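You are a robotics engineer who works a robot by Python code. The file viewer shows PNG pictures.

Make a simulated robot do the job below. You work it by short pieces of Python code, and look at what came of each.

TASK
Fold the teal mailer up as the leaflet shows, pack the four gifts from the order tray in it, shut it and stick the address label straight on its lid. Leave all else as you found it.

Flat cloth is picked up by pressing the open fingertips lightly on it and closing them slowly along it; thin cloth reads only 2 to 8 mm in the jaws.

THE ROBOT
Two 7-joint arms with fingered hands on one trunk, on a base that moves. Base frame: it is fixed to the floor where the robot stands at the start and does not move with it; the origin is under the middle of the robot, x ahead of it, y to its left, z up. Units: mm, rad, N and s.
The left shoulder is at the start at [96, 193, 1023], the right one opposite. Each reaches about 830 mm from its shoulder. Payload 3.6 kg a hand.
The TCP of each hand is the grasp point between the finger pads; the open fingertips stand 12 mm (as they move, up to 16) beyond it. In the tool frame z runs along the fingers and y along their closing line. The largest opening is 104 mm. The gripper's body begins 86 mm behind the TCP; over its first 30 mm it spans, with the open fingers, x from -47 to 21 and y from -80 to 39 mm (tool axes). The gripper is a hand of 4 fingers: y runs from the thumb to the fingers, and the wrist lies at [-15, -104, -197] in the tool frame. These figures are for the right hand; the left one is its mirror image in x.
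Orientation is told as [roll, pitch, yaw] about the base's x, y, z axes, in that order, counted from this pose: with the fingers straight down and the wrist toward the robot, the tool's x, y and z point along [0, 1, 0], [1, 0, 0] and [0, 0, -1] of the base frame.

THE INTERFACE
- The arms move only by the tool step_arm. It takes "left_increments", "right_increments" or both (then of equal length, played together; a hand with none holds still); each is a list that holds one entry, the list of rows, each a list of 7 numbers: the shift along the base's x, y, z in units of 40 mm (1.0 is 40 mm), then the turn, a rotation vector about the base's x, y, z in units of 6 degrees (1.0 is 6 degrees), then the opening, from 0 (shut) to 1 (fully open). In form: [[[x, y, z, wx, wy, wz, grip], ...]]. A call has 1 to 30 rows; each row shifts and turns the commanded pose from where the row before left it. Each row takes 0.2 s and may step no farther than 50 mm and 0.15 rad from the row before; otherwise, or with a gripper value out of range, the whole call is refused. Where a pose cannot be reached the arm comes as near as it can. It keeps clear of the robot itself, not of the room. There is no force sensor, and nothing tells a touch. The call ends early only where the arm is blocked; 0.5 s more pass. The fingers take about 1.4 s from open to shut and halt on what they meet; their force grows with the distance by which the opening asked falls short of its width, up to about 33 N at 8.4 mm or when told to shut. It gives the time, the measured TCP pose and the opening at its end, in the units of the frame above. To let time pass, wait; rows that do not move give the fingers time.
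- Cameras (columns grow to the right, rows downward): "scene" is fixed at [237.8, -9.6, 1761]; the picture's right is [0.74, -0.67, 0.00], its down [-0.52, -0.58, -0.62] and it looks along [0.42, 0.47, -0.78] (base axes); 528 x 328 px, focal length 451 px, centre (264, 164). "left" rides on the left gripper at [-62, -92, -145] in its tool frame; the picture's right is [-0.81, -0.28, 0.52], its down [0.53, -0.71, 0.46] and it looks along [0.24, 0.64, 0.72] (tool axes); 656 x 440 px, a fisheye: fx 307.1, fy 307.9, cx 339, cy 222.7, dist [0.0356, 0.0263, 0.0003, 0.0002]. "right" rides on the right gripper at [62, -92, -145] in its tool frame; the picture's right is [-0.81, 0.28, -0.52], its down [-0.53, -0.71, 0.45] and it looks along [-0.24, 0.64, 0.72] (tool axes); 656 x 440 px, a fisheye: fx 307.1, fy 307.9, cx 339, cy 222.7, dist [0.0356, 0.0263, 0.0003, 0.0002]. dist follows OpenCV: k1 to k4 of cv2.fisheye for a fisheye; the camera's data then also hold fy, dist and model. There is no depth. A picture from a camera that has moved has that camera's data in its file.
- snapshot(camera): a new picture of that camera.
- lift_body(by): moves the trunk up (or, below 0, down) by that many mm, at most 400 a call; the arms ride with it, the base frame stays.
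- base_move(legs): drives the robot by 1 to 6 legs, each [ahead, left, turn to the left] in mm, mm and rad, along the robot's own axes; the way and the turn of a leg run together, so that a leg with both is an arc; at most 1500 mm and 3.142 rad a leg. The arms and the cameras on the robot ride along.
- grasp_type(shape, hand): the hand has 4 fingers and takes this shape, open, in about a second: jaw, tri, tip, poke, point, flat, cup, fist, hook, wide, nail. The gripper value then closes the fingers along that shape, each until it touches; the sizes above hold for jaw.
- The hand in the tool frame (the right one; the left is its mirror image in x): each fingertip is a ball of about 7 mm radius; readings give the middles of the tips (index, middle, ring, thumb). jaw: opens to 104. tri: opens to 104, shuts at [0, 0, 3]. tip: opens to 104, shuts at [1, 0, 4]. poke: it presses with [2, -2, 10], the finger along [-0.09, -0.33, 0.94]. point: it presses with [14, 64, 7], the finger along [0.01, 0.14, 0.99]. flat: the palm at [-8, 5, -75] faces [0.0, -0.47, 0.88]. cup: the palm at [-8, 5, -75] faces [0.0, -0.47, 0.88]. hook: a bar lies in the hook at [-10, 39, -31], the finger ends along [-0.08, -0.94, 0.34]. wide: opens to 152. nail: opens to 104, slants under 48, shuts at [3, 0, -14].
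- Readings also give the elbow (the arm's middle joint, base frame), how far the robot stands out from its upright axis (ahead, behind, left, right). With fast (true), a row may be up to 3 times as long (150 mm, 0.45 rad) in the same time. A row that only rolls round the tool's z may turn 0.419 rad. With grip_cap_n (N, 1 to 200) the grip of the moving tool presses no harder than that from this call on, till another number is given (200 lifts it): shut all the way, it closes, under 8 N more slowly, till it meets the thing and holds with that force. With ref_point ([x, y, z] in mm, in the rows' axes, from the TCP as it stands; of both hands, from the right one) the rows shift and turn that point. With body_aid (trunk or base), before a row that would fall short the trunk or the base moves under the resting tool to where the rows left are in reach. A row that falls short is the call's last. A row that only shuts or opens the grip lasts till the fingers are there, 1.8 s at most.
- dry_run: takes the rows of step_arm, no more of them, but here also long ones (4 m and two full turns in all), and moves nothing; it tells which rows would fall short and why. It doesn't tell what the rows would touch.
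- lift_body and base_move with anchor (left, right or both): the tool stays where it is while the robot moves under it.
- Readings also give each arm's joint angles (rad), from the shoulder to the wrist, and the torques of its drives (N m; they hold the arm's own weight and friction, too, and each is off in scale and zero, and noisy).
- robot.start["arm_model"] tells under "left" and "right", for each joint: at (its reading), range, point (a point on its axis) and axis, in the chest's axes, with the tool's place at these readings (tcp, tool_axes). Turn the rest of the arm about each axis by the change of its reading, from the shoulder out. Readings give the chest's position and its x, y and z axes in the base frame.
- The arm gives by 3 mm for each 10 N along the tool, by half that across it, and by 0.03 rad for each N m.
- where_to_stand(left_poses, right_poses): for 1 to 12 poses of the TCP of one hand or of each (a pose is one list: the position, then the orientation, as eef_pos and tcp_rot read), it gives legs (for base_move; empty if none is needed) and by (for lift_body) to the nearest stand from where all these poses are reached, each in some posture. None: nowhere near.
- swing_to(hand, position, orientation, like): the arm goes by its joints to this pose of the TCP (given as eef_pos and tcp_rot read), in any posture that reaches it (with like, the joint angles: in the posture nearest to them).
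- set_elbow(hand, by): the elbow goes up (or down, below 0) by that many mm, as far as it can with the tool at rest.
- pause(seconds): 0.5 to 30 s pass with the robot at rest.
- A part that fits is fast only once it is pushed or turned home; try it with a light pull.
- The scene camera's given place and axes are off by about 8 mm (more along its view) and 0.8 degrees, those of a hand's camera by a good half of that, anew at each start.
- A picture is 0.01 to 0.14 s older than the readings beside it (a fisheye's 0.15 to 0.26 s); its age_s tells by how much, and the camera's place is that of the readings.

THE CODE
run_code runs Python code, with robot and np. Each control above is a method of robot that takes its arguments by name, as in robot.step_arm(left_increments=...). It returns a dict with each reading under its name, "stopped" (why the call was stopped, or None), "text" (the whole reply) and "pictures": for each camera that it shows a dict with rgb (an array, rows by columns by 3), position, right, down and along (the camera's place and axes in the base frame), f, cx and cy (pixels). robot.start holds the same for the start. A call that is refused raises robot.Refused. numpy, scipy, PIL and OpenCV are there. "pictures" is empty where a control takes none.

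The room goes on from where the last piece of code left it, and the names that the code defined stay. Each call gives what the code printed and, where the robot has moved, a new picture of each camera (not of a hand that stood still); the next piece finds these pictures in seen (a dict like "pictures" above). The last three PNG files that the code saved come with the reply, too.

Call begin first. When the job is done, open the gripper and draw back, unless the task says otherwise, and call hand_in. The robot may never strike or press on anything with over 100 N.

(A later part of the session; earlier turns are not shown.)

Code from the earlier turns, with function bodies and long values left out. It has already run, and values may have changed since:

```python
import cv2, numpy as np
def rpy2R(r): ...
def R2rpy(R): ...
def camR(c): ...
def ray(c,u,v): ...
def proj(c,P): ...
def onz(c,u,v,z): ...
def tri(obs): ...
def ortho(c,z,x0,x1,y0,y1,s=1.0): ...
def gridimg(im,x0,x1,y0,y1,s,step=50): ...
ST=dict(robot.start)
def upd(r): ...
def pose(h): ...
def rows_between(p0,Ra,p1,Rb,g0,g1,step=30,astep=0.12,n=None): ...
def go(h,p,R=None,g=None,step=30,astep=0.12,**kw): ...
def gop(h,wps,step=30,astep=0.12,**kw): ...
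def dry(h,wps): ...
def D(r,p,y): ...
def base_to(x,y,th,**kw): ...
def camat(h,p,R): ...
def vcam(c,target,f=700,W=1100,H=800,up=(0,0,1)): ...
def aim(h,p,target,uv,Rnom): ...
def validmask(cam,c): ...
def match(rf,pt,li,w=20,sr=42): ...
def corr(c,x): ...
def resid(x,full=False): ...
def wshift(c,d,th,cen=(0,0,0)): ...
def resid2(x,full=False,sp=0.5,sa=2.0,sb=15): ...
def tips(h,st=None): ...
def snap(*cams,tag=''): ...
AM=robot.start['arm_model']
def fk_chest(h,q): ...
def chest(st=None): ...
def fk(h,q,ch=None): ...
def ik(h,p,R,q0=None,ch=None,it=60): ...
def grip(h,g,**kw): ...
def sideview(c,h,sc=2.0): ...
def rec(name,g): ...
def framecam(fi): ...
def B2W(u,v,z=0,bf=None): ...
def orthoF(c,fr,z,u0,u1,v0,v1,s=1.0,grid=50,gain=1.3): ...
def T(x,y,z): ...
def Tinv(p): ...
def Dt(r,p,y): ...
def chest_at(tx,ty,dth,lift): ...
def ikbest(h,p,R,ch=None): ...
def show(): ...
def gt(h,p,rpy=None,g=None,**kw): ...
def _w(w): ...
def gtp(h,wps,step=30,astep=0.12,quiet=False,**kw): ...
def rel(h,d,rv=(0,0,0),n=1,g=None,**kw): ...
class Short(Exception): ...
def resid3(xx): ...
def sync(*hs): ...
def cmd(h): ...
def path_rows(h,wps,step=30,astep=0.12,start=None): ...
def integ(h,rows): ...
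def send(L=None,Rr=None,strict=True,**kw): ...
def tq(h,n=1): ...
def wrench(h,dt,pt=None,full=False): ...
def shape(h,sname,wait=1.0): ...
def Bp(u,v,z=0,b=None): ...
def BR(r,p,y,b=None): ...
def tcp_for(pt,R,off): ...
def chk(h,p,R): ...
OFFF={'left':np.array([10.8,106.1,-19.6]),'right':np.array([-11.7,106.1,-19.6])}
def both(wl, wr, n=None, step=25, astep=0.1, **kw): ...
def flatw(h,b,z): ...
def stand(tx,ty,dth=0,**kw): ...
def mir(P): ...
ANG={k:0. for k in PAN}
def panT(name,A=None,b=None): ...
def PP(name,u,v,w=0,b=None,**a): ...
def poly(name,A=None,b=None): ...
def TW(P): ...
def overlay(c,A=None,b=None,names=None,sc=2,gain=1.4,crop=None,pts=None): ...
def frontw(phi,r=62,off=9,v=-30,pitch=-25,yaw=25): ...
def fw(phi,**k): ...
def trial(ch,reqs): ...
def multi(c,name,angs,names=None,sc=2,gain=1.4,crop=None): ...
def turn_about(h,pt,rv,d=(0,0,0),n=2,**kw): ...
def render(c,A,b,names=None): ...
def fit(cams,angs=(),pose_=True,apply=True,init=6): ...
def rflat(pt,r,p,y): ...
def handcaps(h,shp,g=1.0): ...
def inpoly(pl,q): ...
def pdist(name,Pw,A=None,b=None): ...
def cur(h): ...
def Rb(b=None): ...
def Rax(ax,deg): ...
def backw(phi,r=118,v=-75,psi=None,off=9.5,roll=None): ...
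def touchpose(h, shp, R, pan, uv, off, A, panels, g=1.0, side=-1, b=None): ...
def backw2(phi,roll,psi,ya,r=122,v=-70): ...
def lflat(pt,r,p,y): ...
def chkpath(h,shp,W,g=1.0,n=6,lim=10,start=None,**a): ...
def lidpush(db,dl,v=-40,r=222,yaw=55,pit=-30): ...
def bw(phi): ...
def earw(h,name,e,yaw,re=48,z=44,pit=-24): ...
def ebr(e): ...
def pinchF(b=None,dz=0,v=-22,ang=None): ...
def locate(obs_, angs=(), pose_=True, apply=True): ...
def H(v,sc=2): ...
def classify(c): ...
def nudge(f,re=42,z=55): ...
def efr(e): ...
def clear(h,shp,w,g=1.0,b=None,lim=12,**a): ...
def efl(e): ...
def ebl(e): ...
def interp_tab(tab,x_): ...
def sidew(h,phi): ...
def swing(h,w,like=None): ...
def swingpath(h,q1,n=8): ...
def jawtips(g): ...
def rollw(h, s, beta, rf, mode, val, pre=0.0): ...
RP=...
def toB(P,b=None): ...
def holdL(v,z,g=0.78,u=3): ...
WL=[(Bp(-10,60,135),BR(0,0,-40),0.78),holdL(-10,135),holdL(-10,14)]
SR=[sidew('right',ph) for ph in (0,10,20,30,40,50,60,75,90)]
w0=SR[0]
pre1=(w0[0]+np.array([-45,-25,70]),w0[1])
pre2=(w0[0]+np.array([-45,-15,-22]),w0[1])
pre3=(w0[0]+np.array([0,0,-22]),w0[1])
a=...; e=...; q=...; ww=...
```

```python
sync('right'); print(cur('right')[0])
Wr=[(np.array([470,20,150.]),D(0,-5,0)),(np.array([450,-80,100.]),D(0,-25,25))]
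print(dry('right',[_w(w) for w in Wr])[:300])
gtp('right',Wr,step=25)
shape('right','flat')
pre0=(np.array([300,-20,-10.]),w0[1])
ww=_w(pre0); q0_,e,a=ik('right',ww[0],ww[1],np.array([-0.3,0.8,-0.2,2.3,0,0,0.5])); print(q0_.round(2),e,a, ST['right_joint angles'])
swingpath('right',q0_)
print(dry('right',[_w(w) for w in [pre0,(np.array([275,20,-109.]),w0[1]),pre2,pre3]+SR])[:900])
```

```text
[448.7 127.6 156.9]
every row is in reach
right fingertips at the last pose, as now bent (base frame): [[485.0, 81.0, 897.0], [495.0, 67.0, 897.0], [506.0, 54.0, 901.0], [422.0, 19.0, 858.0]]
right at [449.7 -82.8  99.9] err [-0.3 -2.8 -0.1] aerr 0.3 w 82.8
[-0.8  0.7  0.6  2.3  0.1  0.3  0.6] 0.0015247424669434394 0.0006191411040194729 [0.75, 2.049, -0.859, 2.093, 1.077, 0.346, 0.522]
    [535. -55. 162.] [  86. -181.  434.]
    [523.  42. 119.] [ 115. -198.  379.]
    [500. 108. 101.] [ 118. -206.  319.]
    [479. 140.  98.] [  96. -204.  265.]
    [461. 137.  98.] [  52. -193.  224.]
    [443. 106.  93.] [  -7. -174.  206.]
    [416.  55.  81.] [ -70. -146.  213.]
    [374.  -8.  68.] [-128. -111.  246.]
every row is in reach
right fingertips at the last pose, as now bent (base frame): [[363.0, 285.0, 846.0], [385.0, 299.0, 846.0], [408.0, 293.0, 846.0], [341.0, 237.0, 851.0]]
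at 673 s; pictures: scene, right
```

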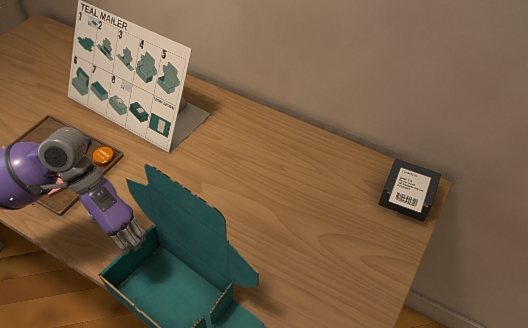

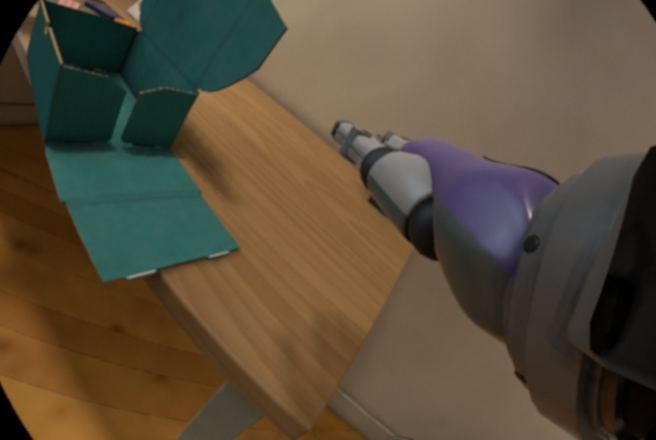

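```python
cs,cr=snap('scene','right'); fit([cs,cr],[],True)
WL=[(Bp(-10,60,135),BR(0,0,-40),0.78),holdL(-10,135),holdL(-10,30)]
gtp('left',WL,step=20)
gtp('left',[holdL(-10,3)],step=4,grip_cap_n=200)
SR=[sidew('right',ph) for ph in (0,10,20,30,40,50,60,75,90)]; w0=SR[0]
pre2=(w0[0]+np.array([-45,-15,-22]),w0[1]); pre3=(w0[0]+np.array([0,0,-22]),w0[1])
Wr=[(np.array([330,-40,40.]),w0[1]),(np.array([280,-20,-10.]),w0[1]),(np.array([265,20,-109.]),w0[1]),pre2,pre3]
chkpath('right','flat',Wr,1.0,lim=20)
print(ST['left_joint angles'])
```

```text
fit [481.2 305.6  -6.8] {} cost 1215 -> 1078
left at [484.5 294.3  28.2] err [ 1.5 -1.  -1.8] aerr 0.1 w 83.8
left at [484.9 294.2  13.8] err [ 1.9 -1.1 10.8] aerr 0.7 w 80.0
[1.634, 0.471, -1.375, 2.087, 0.499, -1.614, 1.353]
at 679 s; pictures: scene, left
```

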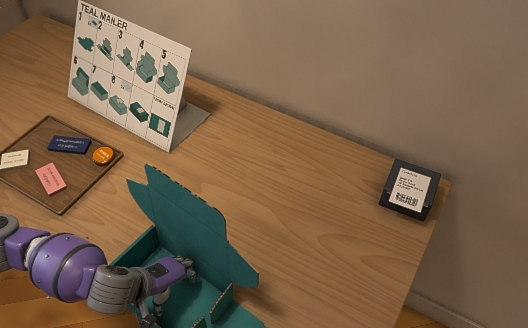

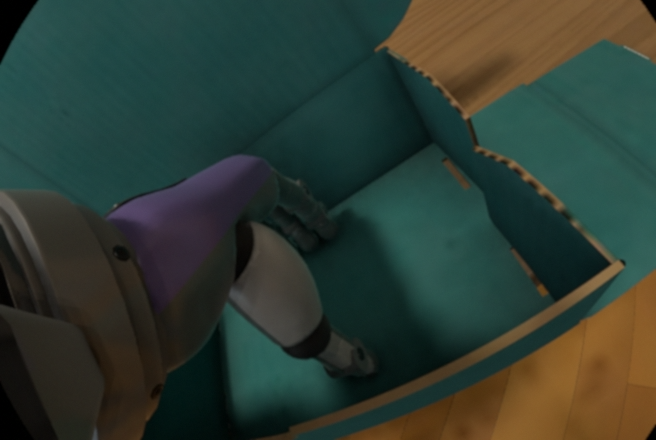

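```python
gtp('right',Wr[:3],step=20,astep=0.1)
print(ST['right_joint angles'])
gtp('right',Wr[3:],step=15,astep=0.1)
print(ST['right_joint angles'], toB(Tinv(tips('right'))))
cr,cl=snap('right','left')
overlay(cr).save('/tmp/a.png')
print(dry('right',[_w(w) for w in SR])[:300])
```

```text
right at [ 262.6   19.1 -109.9] err [-2.4 -0.9 -0.9] aerr 0.5 w 96.1
[0.883, 1.429, -1.937, 2.054, 1.499, 1.222, -0.648]
right at [ 322.1  117.7 -108. ] err [-1.4 -0.5  1.2] aerr 0.5 w 96.1
[0.986, 1.211, -1.866, 2.182, 1.806, 1.152, -1.005] [[ -83.1 -168.3  -31.6]
 [ -63.7 -185.1  -29.8]
 [ -63.1 -208.   -31.5]
 [-135.2 -162.4  -36.2]]
every row is in reach
right fingertips at the last pose, as now bent (base frame): [[364.0, 284.0, 846.0], [385.0, 298.0, 846.0], [407.0, 291.0, 846.0], [341.0, 236.0, 851.0]]
at 686 s; pictures: scene, right, a.png
```

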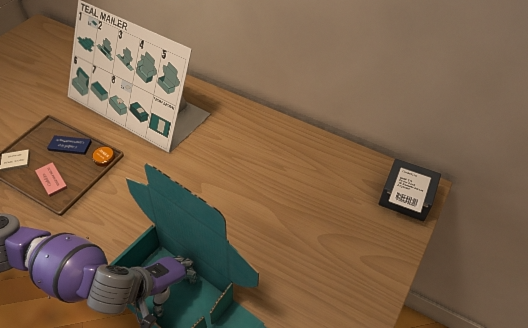

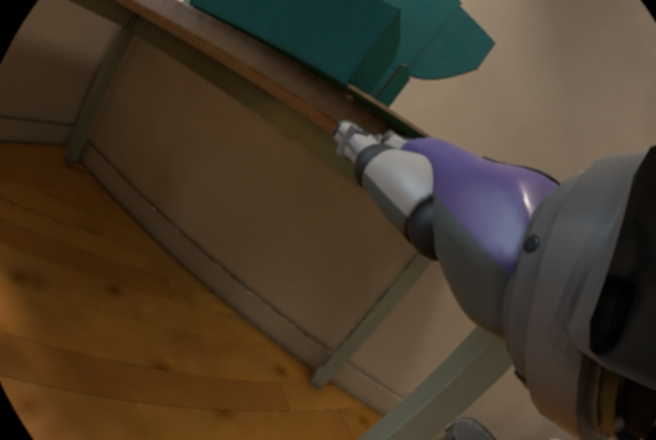

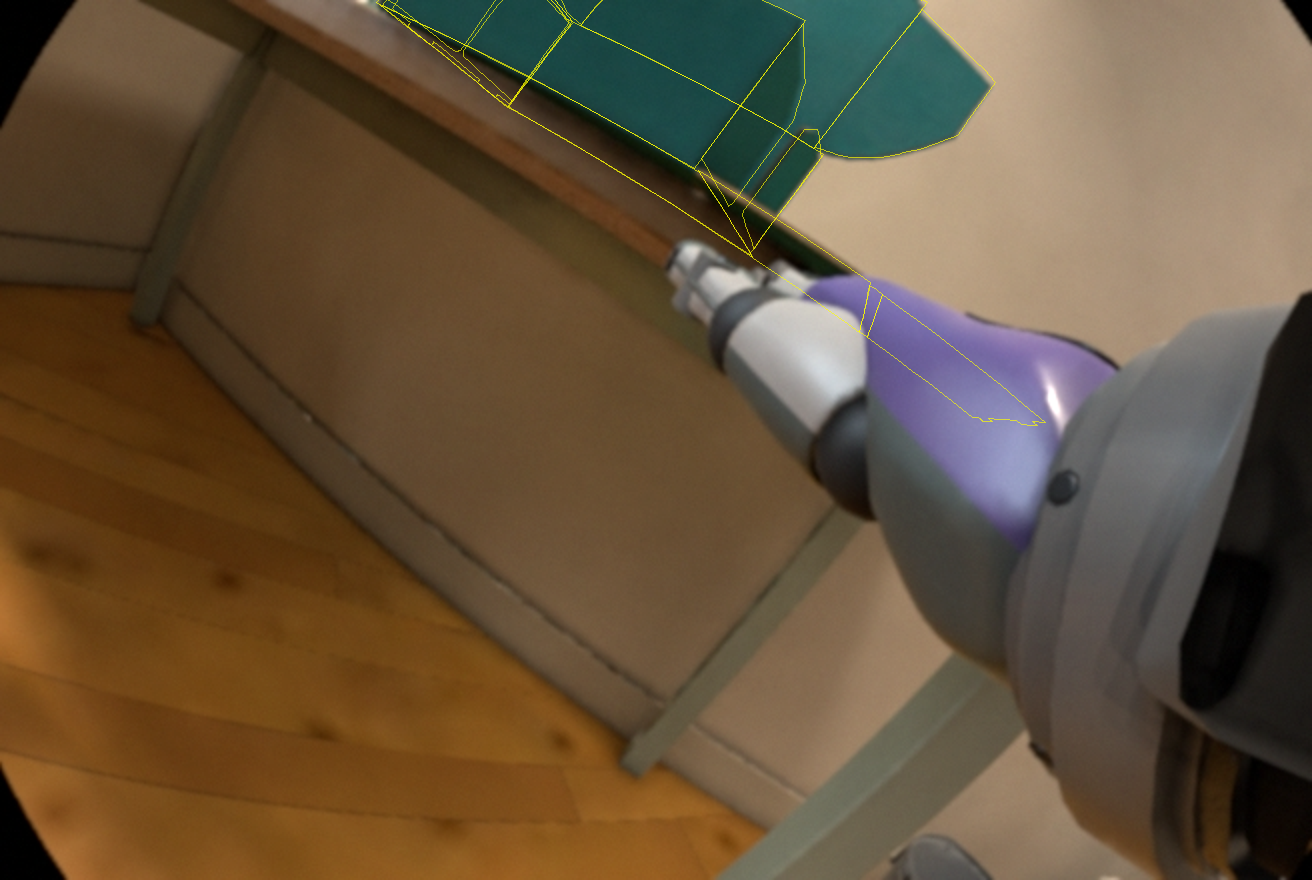

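```python
gtp('right',SR[:6],step=6,astep=0.05)
ANG['sR']=50
cr,cl=snap('right','left')
overlay(cr).save('/tmp/a.png'); overlay(cl).save('/tmp/b.png')
print(ST['right_joint angles'],cur('left')[0])
```

```text
right at [370.   76.8 -21.7] err [-2.  -1.1 -0.3] aerr 0.4 w 96.1
[1.218, 1.593, -1.443, 2.119, 0.136, 0.363, 0.789] [485.4 294.1  13.8]
at 691 s; pictures: scene, right, a.png, b.png
```

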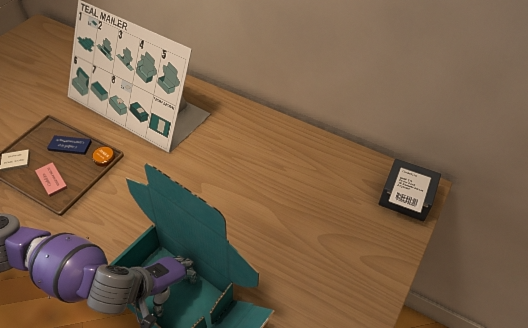

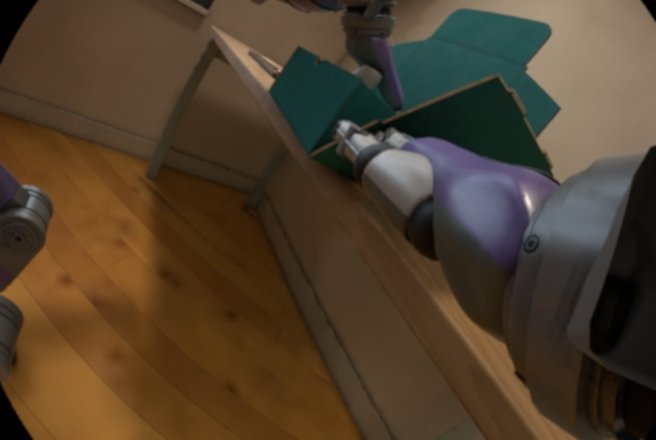

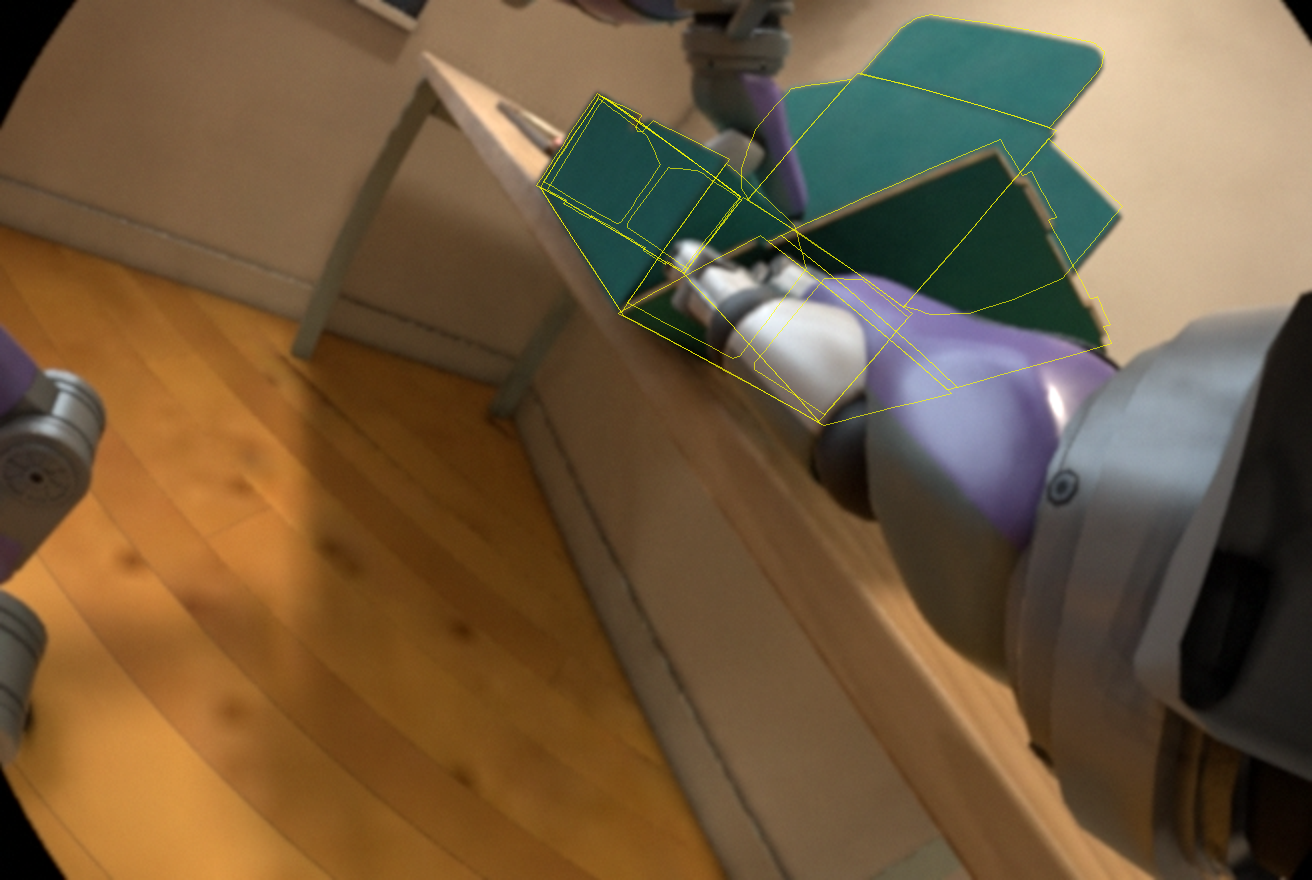

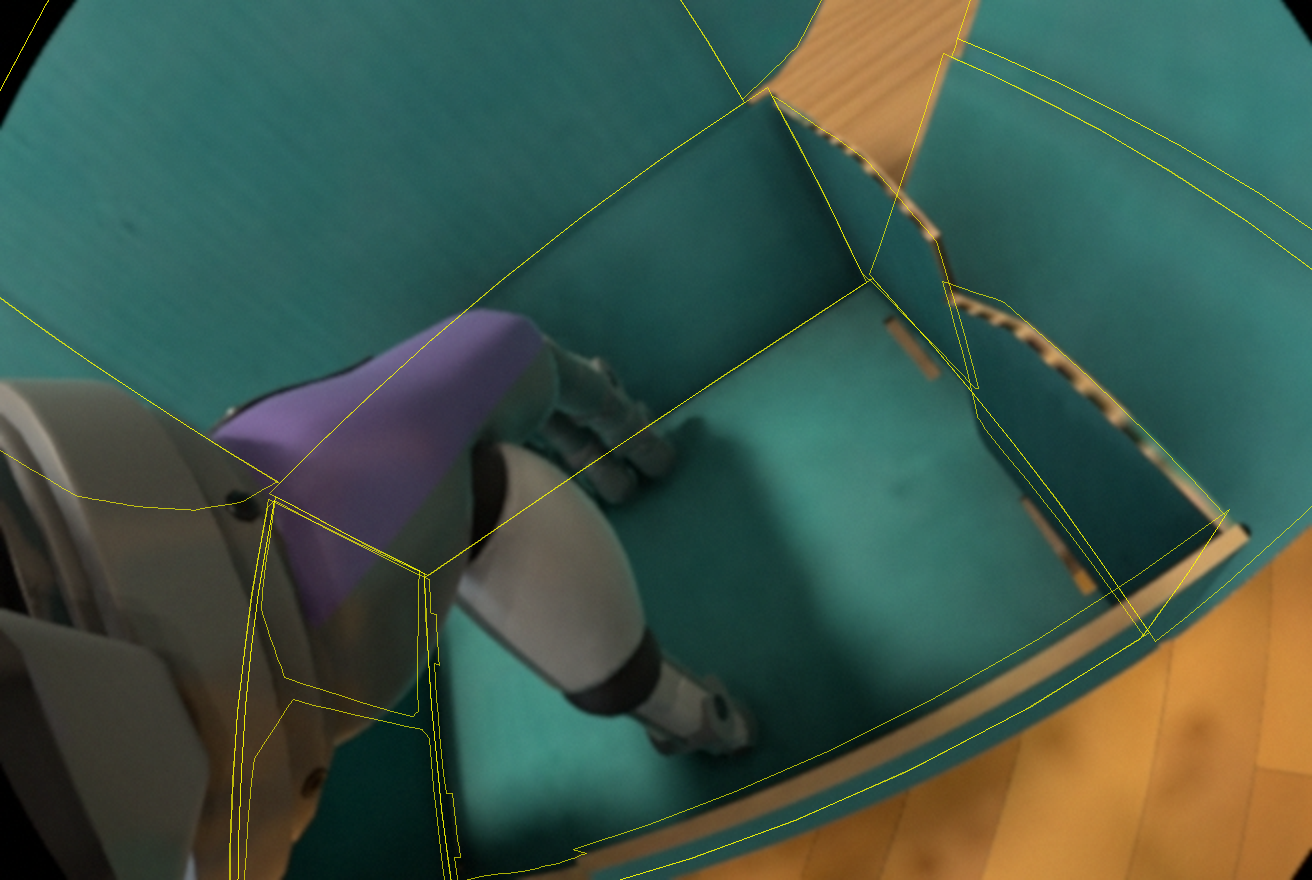

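```python
gtp('right',SR[6:8],step=6,astep=0.05)
ANG['sR']=75; ANG['front']=87.5
cr,cl,cs=snap('right','left','scene')
overlay(cr).save('/tmp/a.png'); overlay(cl).save('/tmp/b.png')
print(ST['right_joint angles'],cur('left')[0])
```

```text
right at [409.5  81.7   0.4] err [-1.7 -2.1  1.5] aerr 0.3 w 96.1
[1.379, 1.433, -1.325, 1.916, -0.522, 0.686, 1.445] [485.4 294.1  13.8]
at 693 s; pictures: scene, right, a.png, b.png
```

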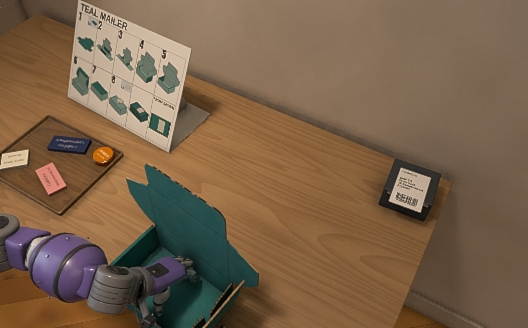

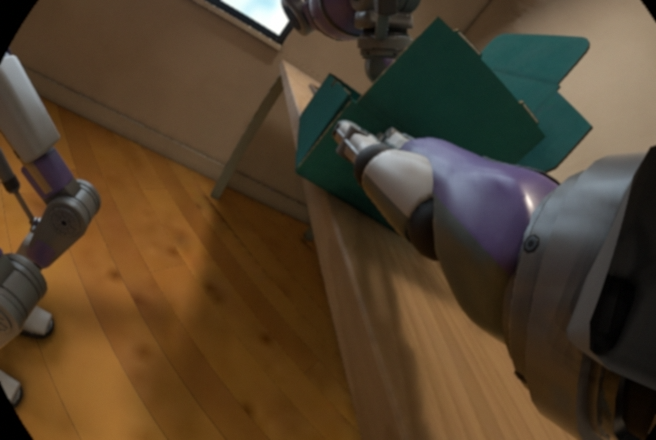

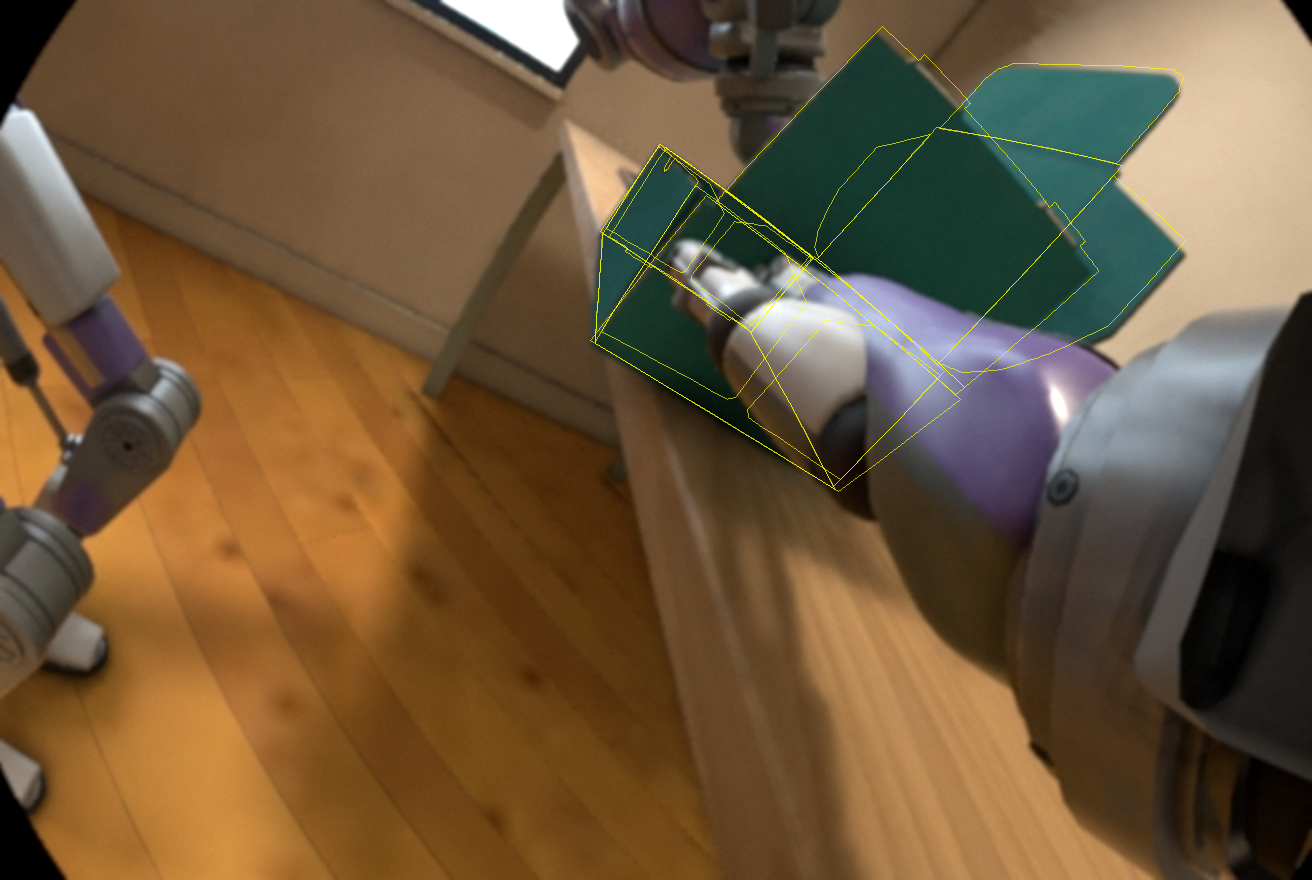

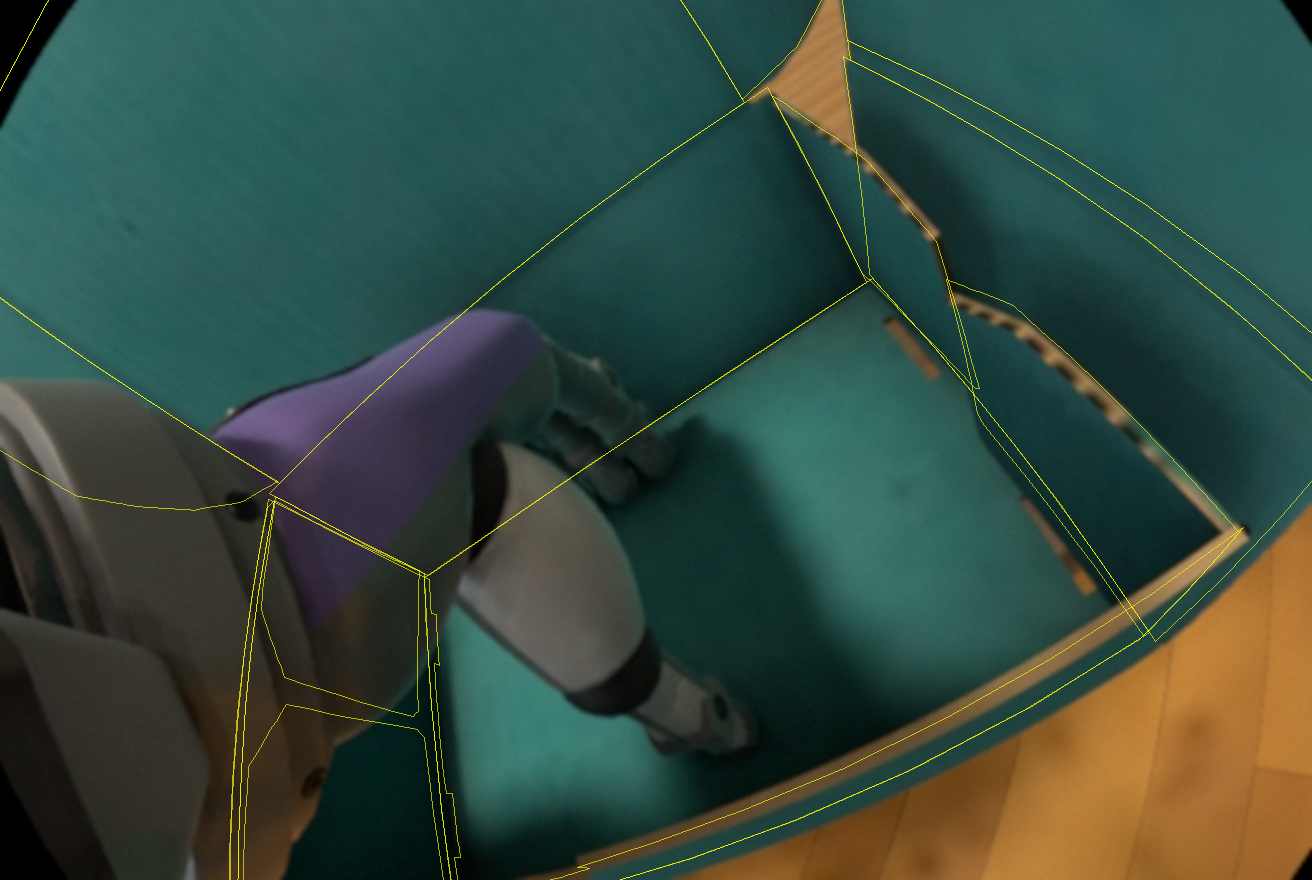

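```python
gtp('right',[SR[8]],step=5,astep=0.05)
p,R=cmd('right')[:2]
gt('right',p+Rb()@np.array([0,3,0]),R,step=3)
upd(robot.pause(seconds=7))
ANG['sR']=90
cr,cl,cs=snap('right','left','scene')
overlay(cr).save('/tmp/a.png'); overlay(cl).save('/tmp/b.png')
print(ST['right_joint angles'],cur('left')[0])
print(RP)
```

```text
right at [427.3  92.3   2.8] err [-1.7 -2.8 -1.1] aerr 0.4 w 0.1
right at [427.2  96.5   5.3] err [-2.1 -1.6  1.4] aerr 0.6 w 0.1
[1.511, 1.332, -1.382, 1.829, -0.597, 0.806, 1.511] [485.4 294.   13.8]
[(60, 0, 58, 'pitch', (-45, 1)), (68, 1, 58, 'pitch', (-45, 1)), (80, 2, 58, 'pitch', (-45, 1)), (90, 4, 58, 'pitch', (-45, 1)), (90, 20, 58, 'pitch', (-43, 1)), (90, 40, 58, 'pitch', (-40, 1)), (90, 60, 58, 'pitch', (-35, 0.95)), (90, 75, 58, 'pitch', (-32, 0.88)), (90, 90, 58, 'thumb', 56), (90, 105, 58, 'thumb', 50), (90, 120, 58, 'thumb', 45), (90, 135, 58, 'thumb', 41), (90, 150, 58, 'thumb', 37), (90, 165, 57, 'thumb', 33), (90, 180, 56, 'thumb', 30)]
at 702 s; pictures: scene, right, a.png, b.png
```

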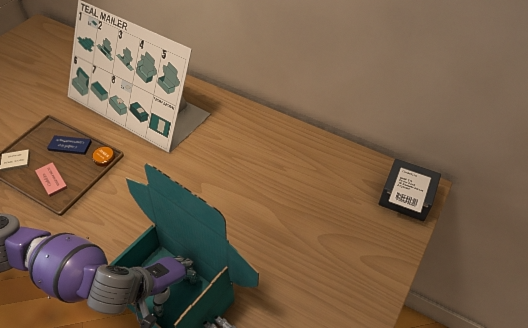

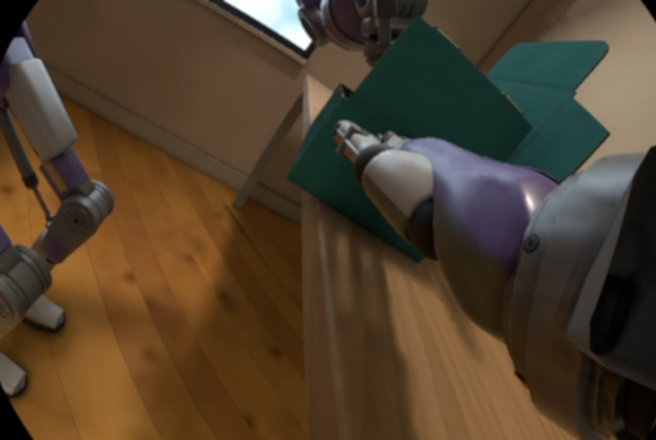

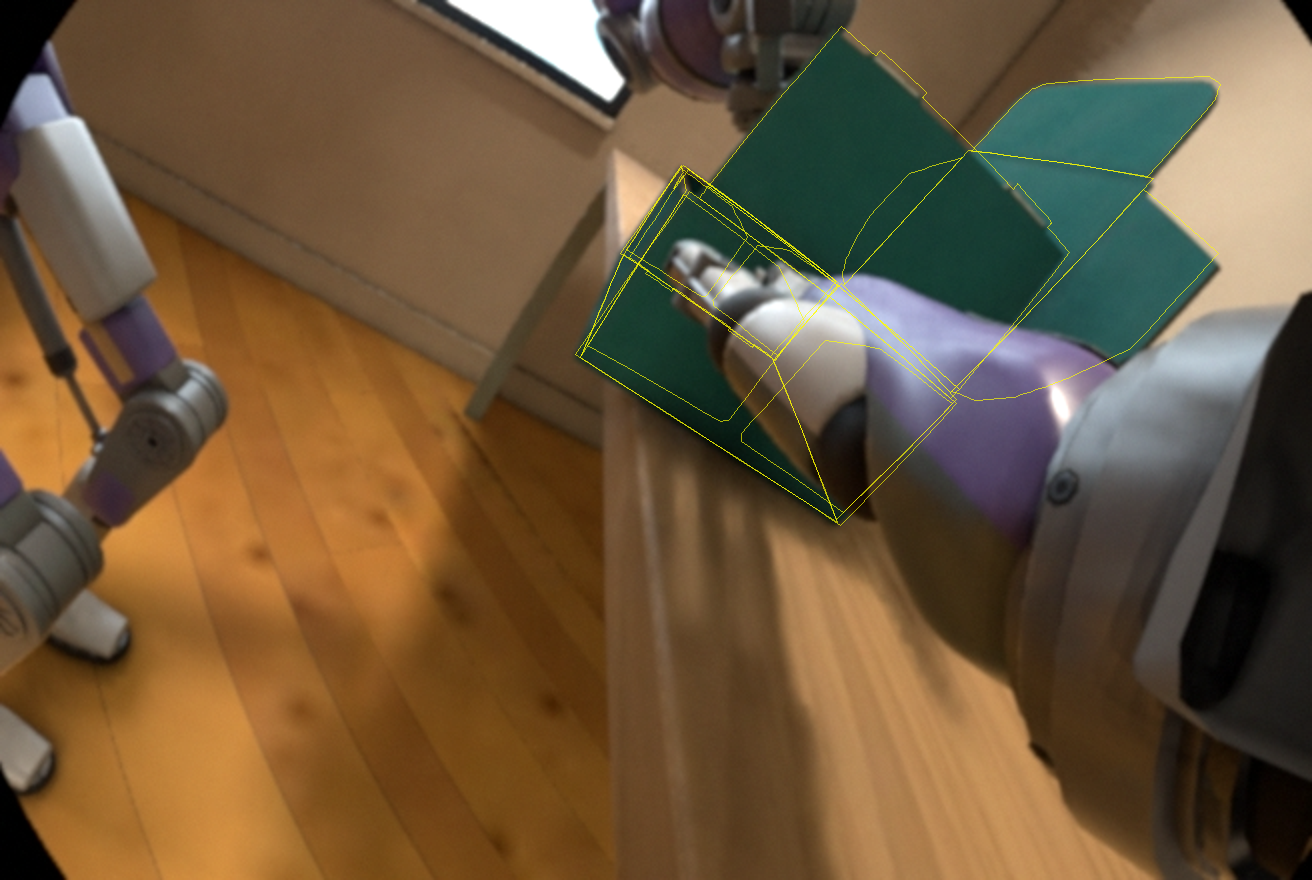

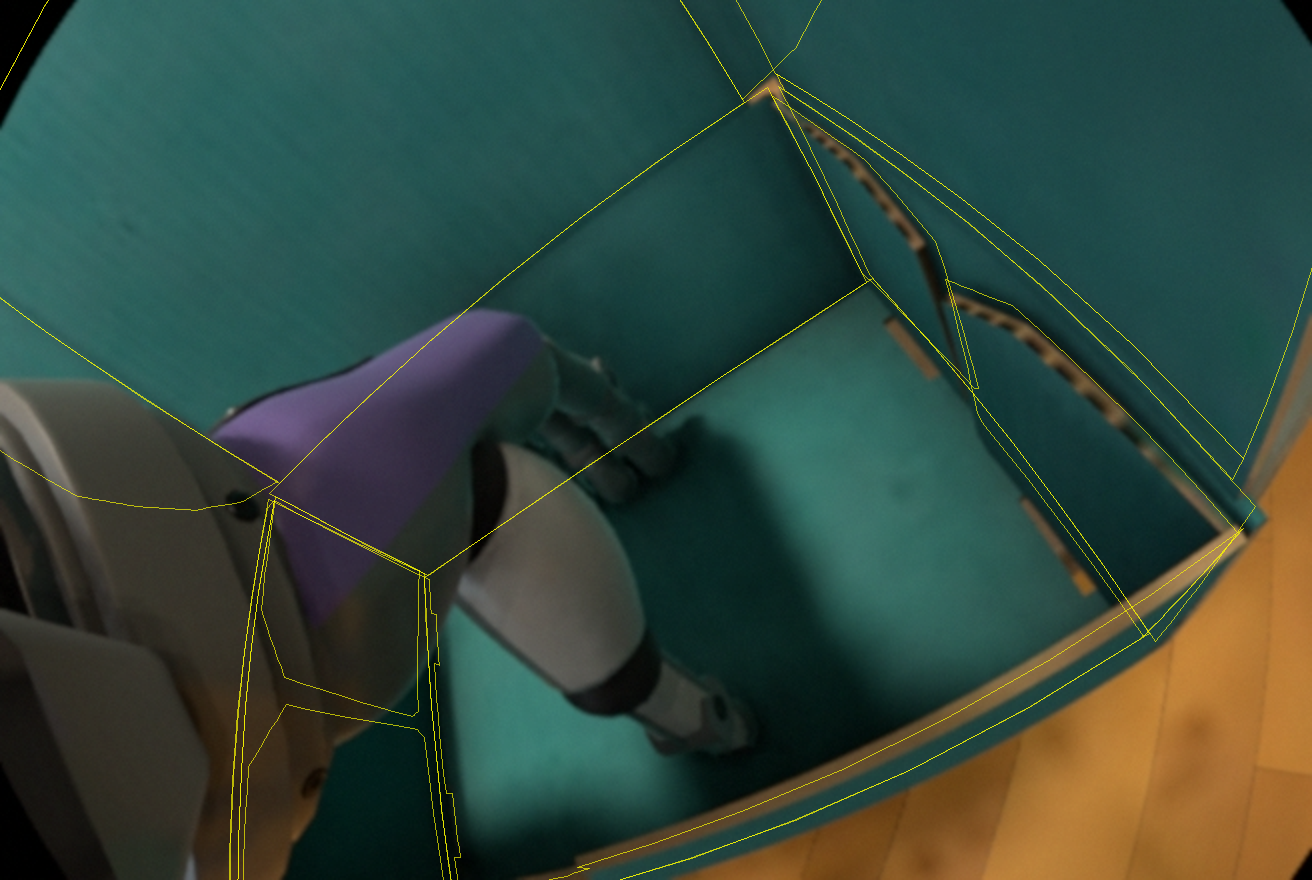

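```python
p,R=cmd('right')[:2]
Wb=[(p+Rb()@np.array([0,-50,-0]),R),(p+Rb()@np.array([0,-130,40]),R),(p+Rb()@np.array([0,-160,85]),R)]
chkpath('right','flat',Wb,1.0,sR=66)
print(dry('right',[_w(w) for w in Wb])[:200])
gtp('right',Wb,step=12)
shape('right','jaw')
gtp('left',[holdL(-10,24)],step=5)
gtp('left',[holdL(48,24)],step=12)
gtp('left',[holdL(48,2)],step=4)
ANG['sR']=68
cs,cr,cl=snap('scene','right','left')
fit([cs,cr],['sR'],True)
overlay(cr).save('/tmp/a.png'); overlay(cl).save('/tmp/b.png')
print(ST['right_joint angles'],ST['left_joint angles'])
```

```text
seg 0 {'sR': '-9 middle', 'pR': '-3 middle', 'iR': '2 middle'}
every row is in reach
right fingertips at the last pose, as now bent (base frame): [[389.0, 130.0, 932.0], [411.0, 144.0, 930.0], [433.0, 137.0, 931.0], [367.0, 82.0, 935.0]]
right at [409.3 -62.   89.8] err [-1.  -1.3  0.9] aerr 0.3 w 0.1
left at [484.3 292.6  22.9] err [ 1.4 -2.7 -1.1] aerr 0.1 w 82.3
left at [491.6 351.9  24.1] err [ 1.7 -1.   0.1] aerr 0.1 w 82.4
left at [492.4 349.9  13. ] err [ 2.6 -3.  11. ] aerr 0.7 w 79.3
fit [480.8 305.2  -6.8] {'sR': np.float64(67.2)} cost 2511 -> 2480
[1.546, 1.553, -1.227, 1.55, -0.473, 1.321, 1.417] [1.607, 0.66, -1.332, 2.161, 0.529, -1.522, 1.279]
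at 713 s; pictures: scene, right, left, a.png, b.png
```

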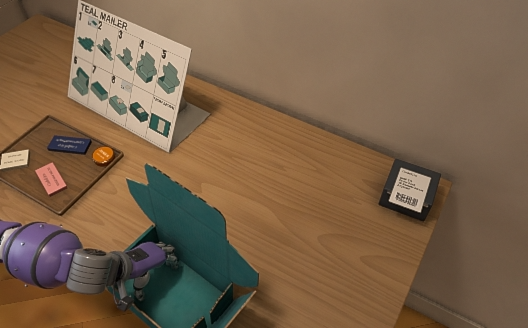

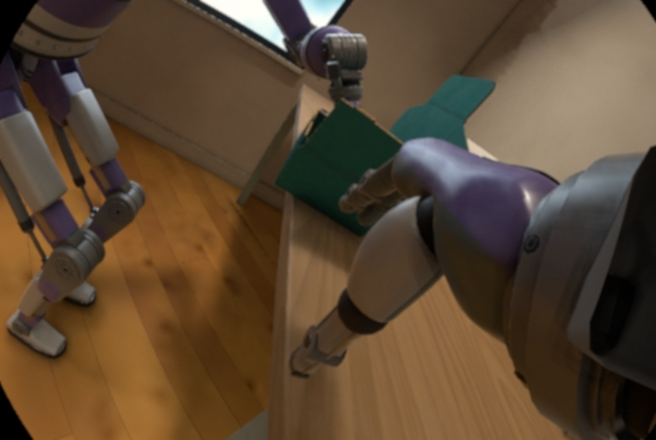

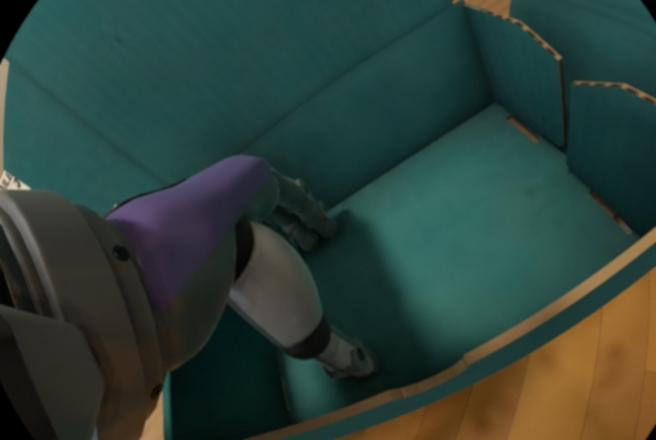

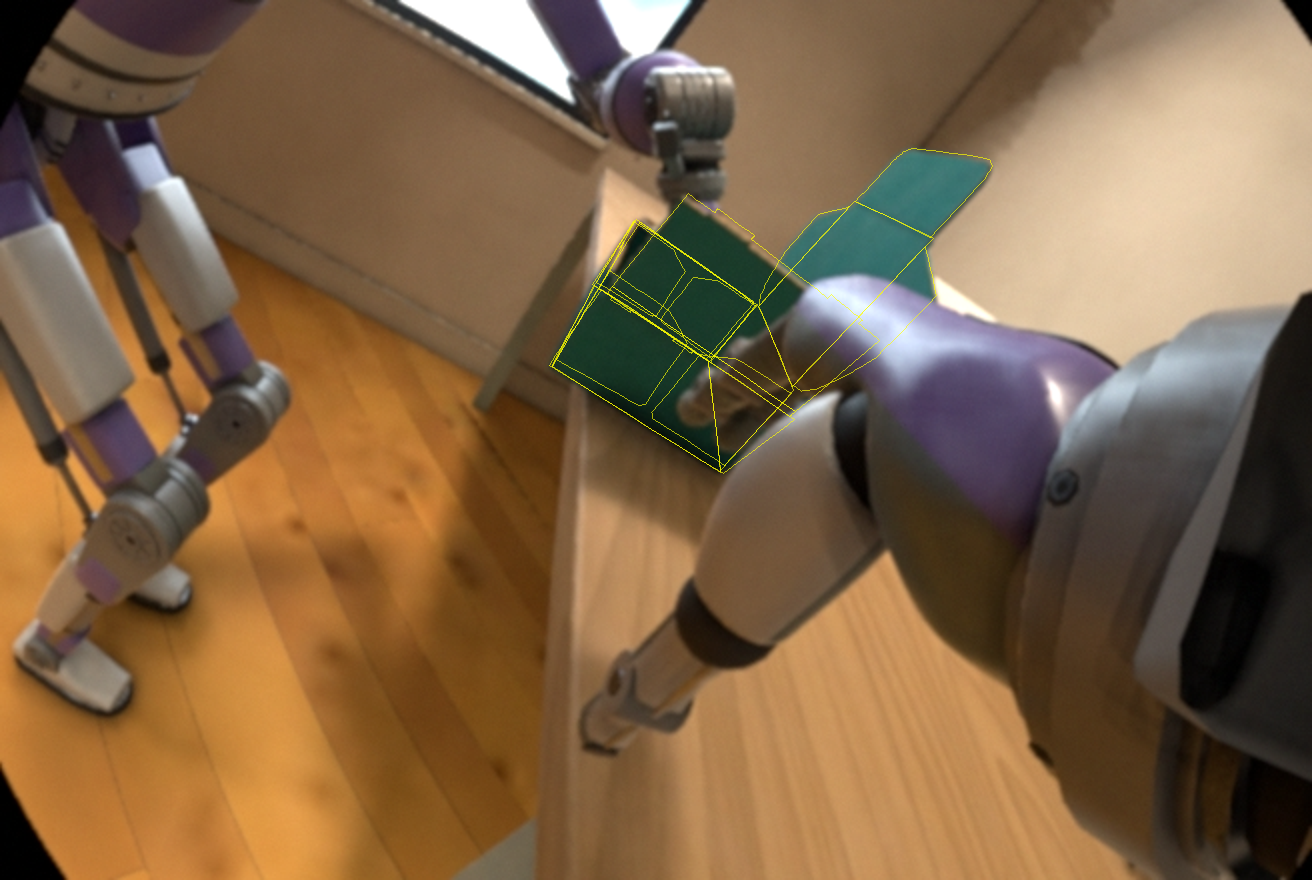

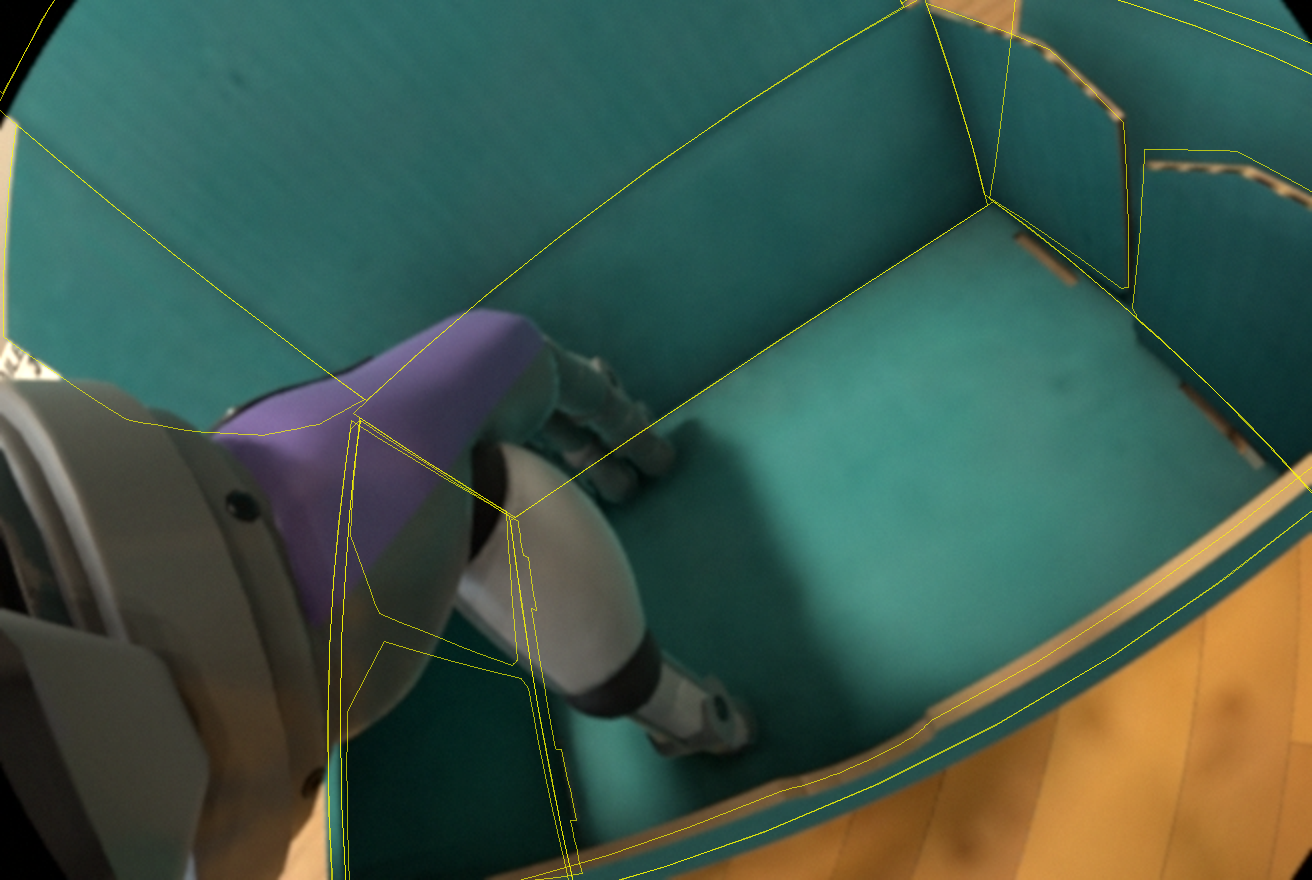

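```python
WR=[rollw('right',*r)[0] for r in RP]
Wpre=[(WR[0][0]+Rb()@np.array([0,-15,0]),WR[0][1],1.0)]
chkpath('right','jaw',Wpre,1.0)
for r,w in zip(RP,WR):
    _,a,pit=rollw('right',*r)
    print(r[:2],toB(w[0]).round(),round(w[2],2),round(pit),clear('right','jaw',w,w[2],**a))
print(dry('right',[_w(w) for w in Wpre+WR])[:700])
q=np.array(ST['right_joint angles'])
for w in Wpre+WR[::2]:
    ww=_w(w); q,e,a=ik('right',ww[0],ww[1],q); print(q.round(2).tolist(),round(e))
```

```text
(60, 0) [  -8. -244.   86.] 1 -45 {'iR': '0 index'}
(68, 1) [  -8. -225.   96.] 1 -45 {'iR': '0 index'}
(80, 2) [  -8. -195.  107.] 1 -45 {'iR': '0 index'}
(90, 4) [  -8. -167.  111.] 1 -45 {'iR': '0 index'}
(90, 20) [  -8. -151.  111.] 1 -43 {'iR': '0 index'}
(90, 40) [  -8. -133.  106.] 1 -40 {'iR': '0 index'}
(90, 60) [  -8. -118.   98.] 0.95 -35 {'iR': '0 index'}
(90, 75) [  -8. -108.   89.] 0.88 -32 {'iR': '0 index'}
(90, 90) [ -8. -93.  80.] 0.67 -31 {'eFR': '6 thumb', 'eBR': '8 thumb', 'sR': '1 thumb', 'iR': '0 index'}
(90, 105) [ -8. -93.  69.] 0.63 -25 {'eFR': '6 thumb', 'eBR': '8 thumb', 'sR': '1 thumb', 'iR': '0 index'}
(90, 120) [ -8. -94.  59.] 0.57 -18 {'eFR': '6 thumb', 'eBR': '8 thumb', 'sR': '1 thumb', 'iR': '0 middle'}
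(90, 135) [ -8. -97.  50.] 0.48 -11 {'eFR': '6 thumb', 'eBR': '7 thumb', 'sR': '1 thumb', 'iR': '0 index'}
(90, 150) [  -8. -102.   42.] 0.38 -5 {'eFR': '6 thumb', 'eBR': '7 thumb', 'sR': '1 thumb', 'iR': '0 middle'}
(90, 165) [  -8. -108.   37.] 0.26 -2 {'eFR': '6 thumb', 'eBR': '7 thumb', 'sR': '1 thumb', 'pR': '12 thumb', 'iR': '0 middle'}
(90, 180) [  -8. -115.   33.] 0.13 0 {'eFR': '1 index', 'eBR': '5 ring', 'sR': '1 thumb', 'iR': '0 middle'}
every row is in reach
right fingertips at the last pose, as now bent (base frame): [[372.0, 367.0, 810.0], [389.0, 370.0, 809.0], [405.0, 373.0, 813.0], [397.0, 251.0, 811.0]]
[1.48, 1.36, -1.28, 1.57, -0.16, 1.21, 1.23] 0
[1.48, 1.35, -1.28, 1.61, -0.16, 1.16, 1.24] 0
[1.53, 1.32, -1.27, 1.74, -0.2, 1.01, 1.34] 0
[1.58, 1.26, -1.29, 1.83, -0.29, 0.86, 1.44] 0
[1.69, 1.19, -1.38, 1.9, -0.53, 0.73, 1.68] 0
[1.74, 1.12, -1.45, 1.91, -0.66, 0.66, 1.8] 0
[1.95, 1.06, -1.64, 1.95, -0.97, 0.65, 2.13] 0
[2.12, 0.98, -1.8, 1.96, -1.22, 0.71, 2.43] 0
[2.16, 0.96, -1.84, 1.96, -1.29, 0.76, 2.5] 0
at 713 s; pictures: scene
```

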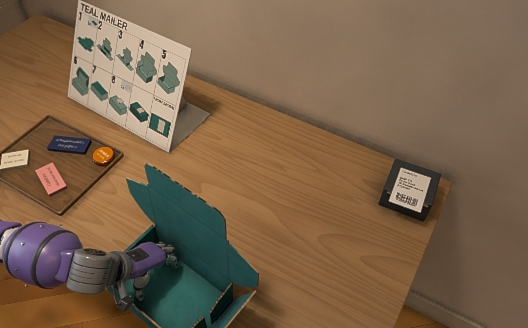

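```python
gtp('right',Wpre,step=15)
gtp('right',WR[0:4],step=8,astep=0.06)
ANG['sR']=90
gtp('right',WR[4:8],step=6,astep=0.06)
cs,cl,cr=snap('scene','left','right')
A=dict(ANG);A.update(pR=37,iR=38)
overlay(cl,A,names=['sR','pR','iR','base','front','back']).save('/tmp/a.png')
overlay(cr,A,names=['sR','pR','iR']).save('/tmp/b.png')
print(ST['right_joint angles'],cur('left')[0])
```

```text
right at [439.9  46.   85.3] err [-2.1 -2.7 -0.5] aerr 0.3 w 98.6
right at [451.9 137.5 110.5] err [-1.  -2.6 -0.1] aerr 0.2 w 98.6
right at [459.7 198.2  88.8] err [-0.4 -1.2 -0.1] aerr 0.3 w 91.6
[1.751, 1.166, -1.433, 1.92, -0.599, 0.696, 1.756] [491.3 350.4  14.1]
at 722 s; pictures: scene, right, a.png, b.png
```

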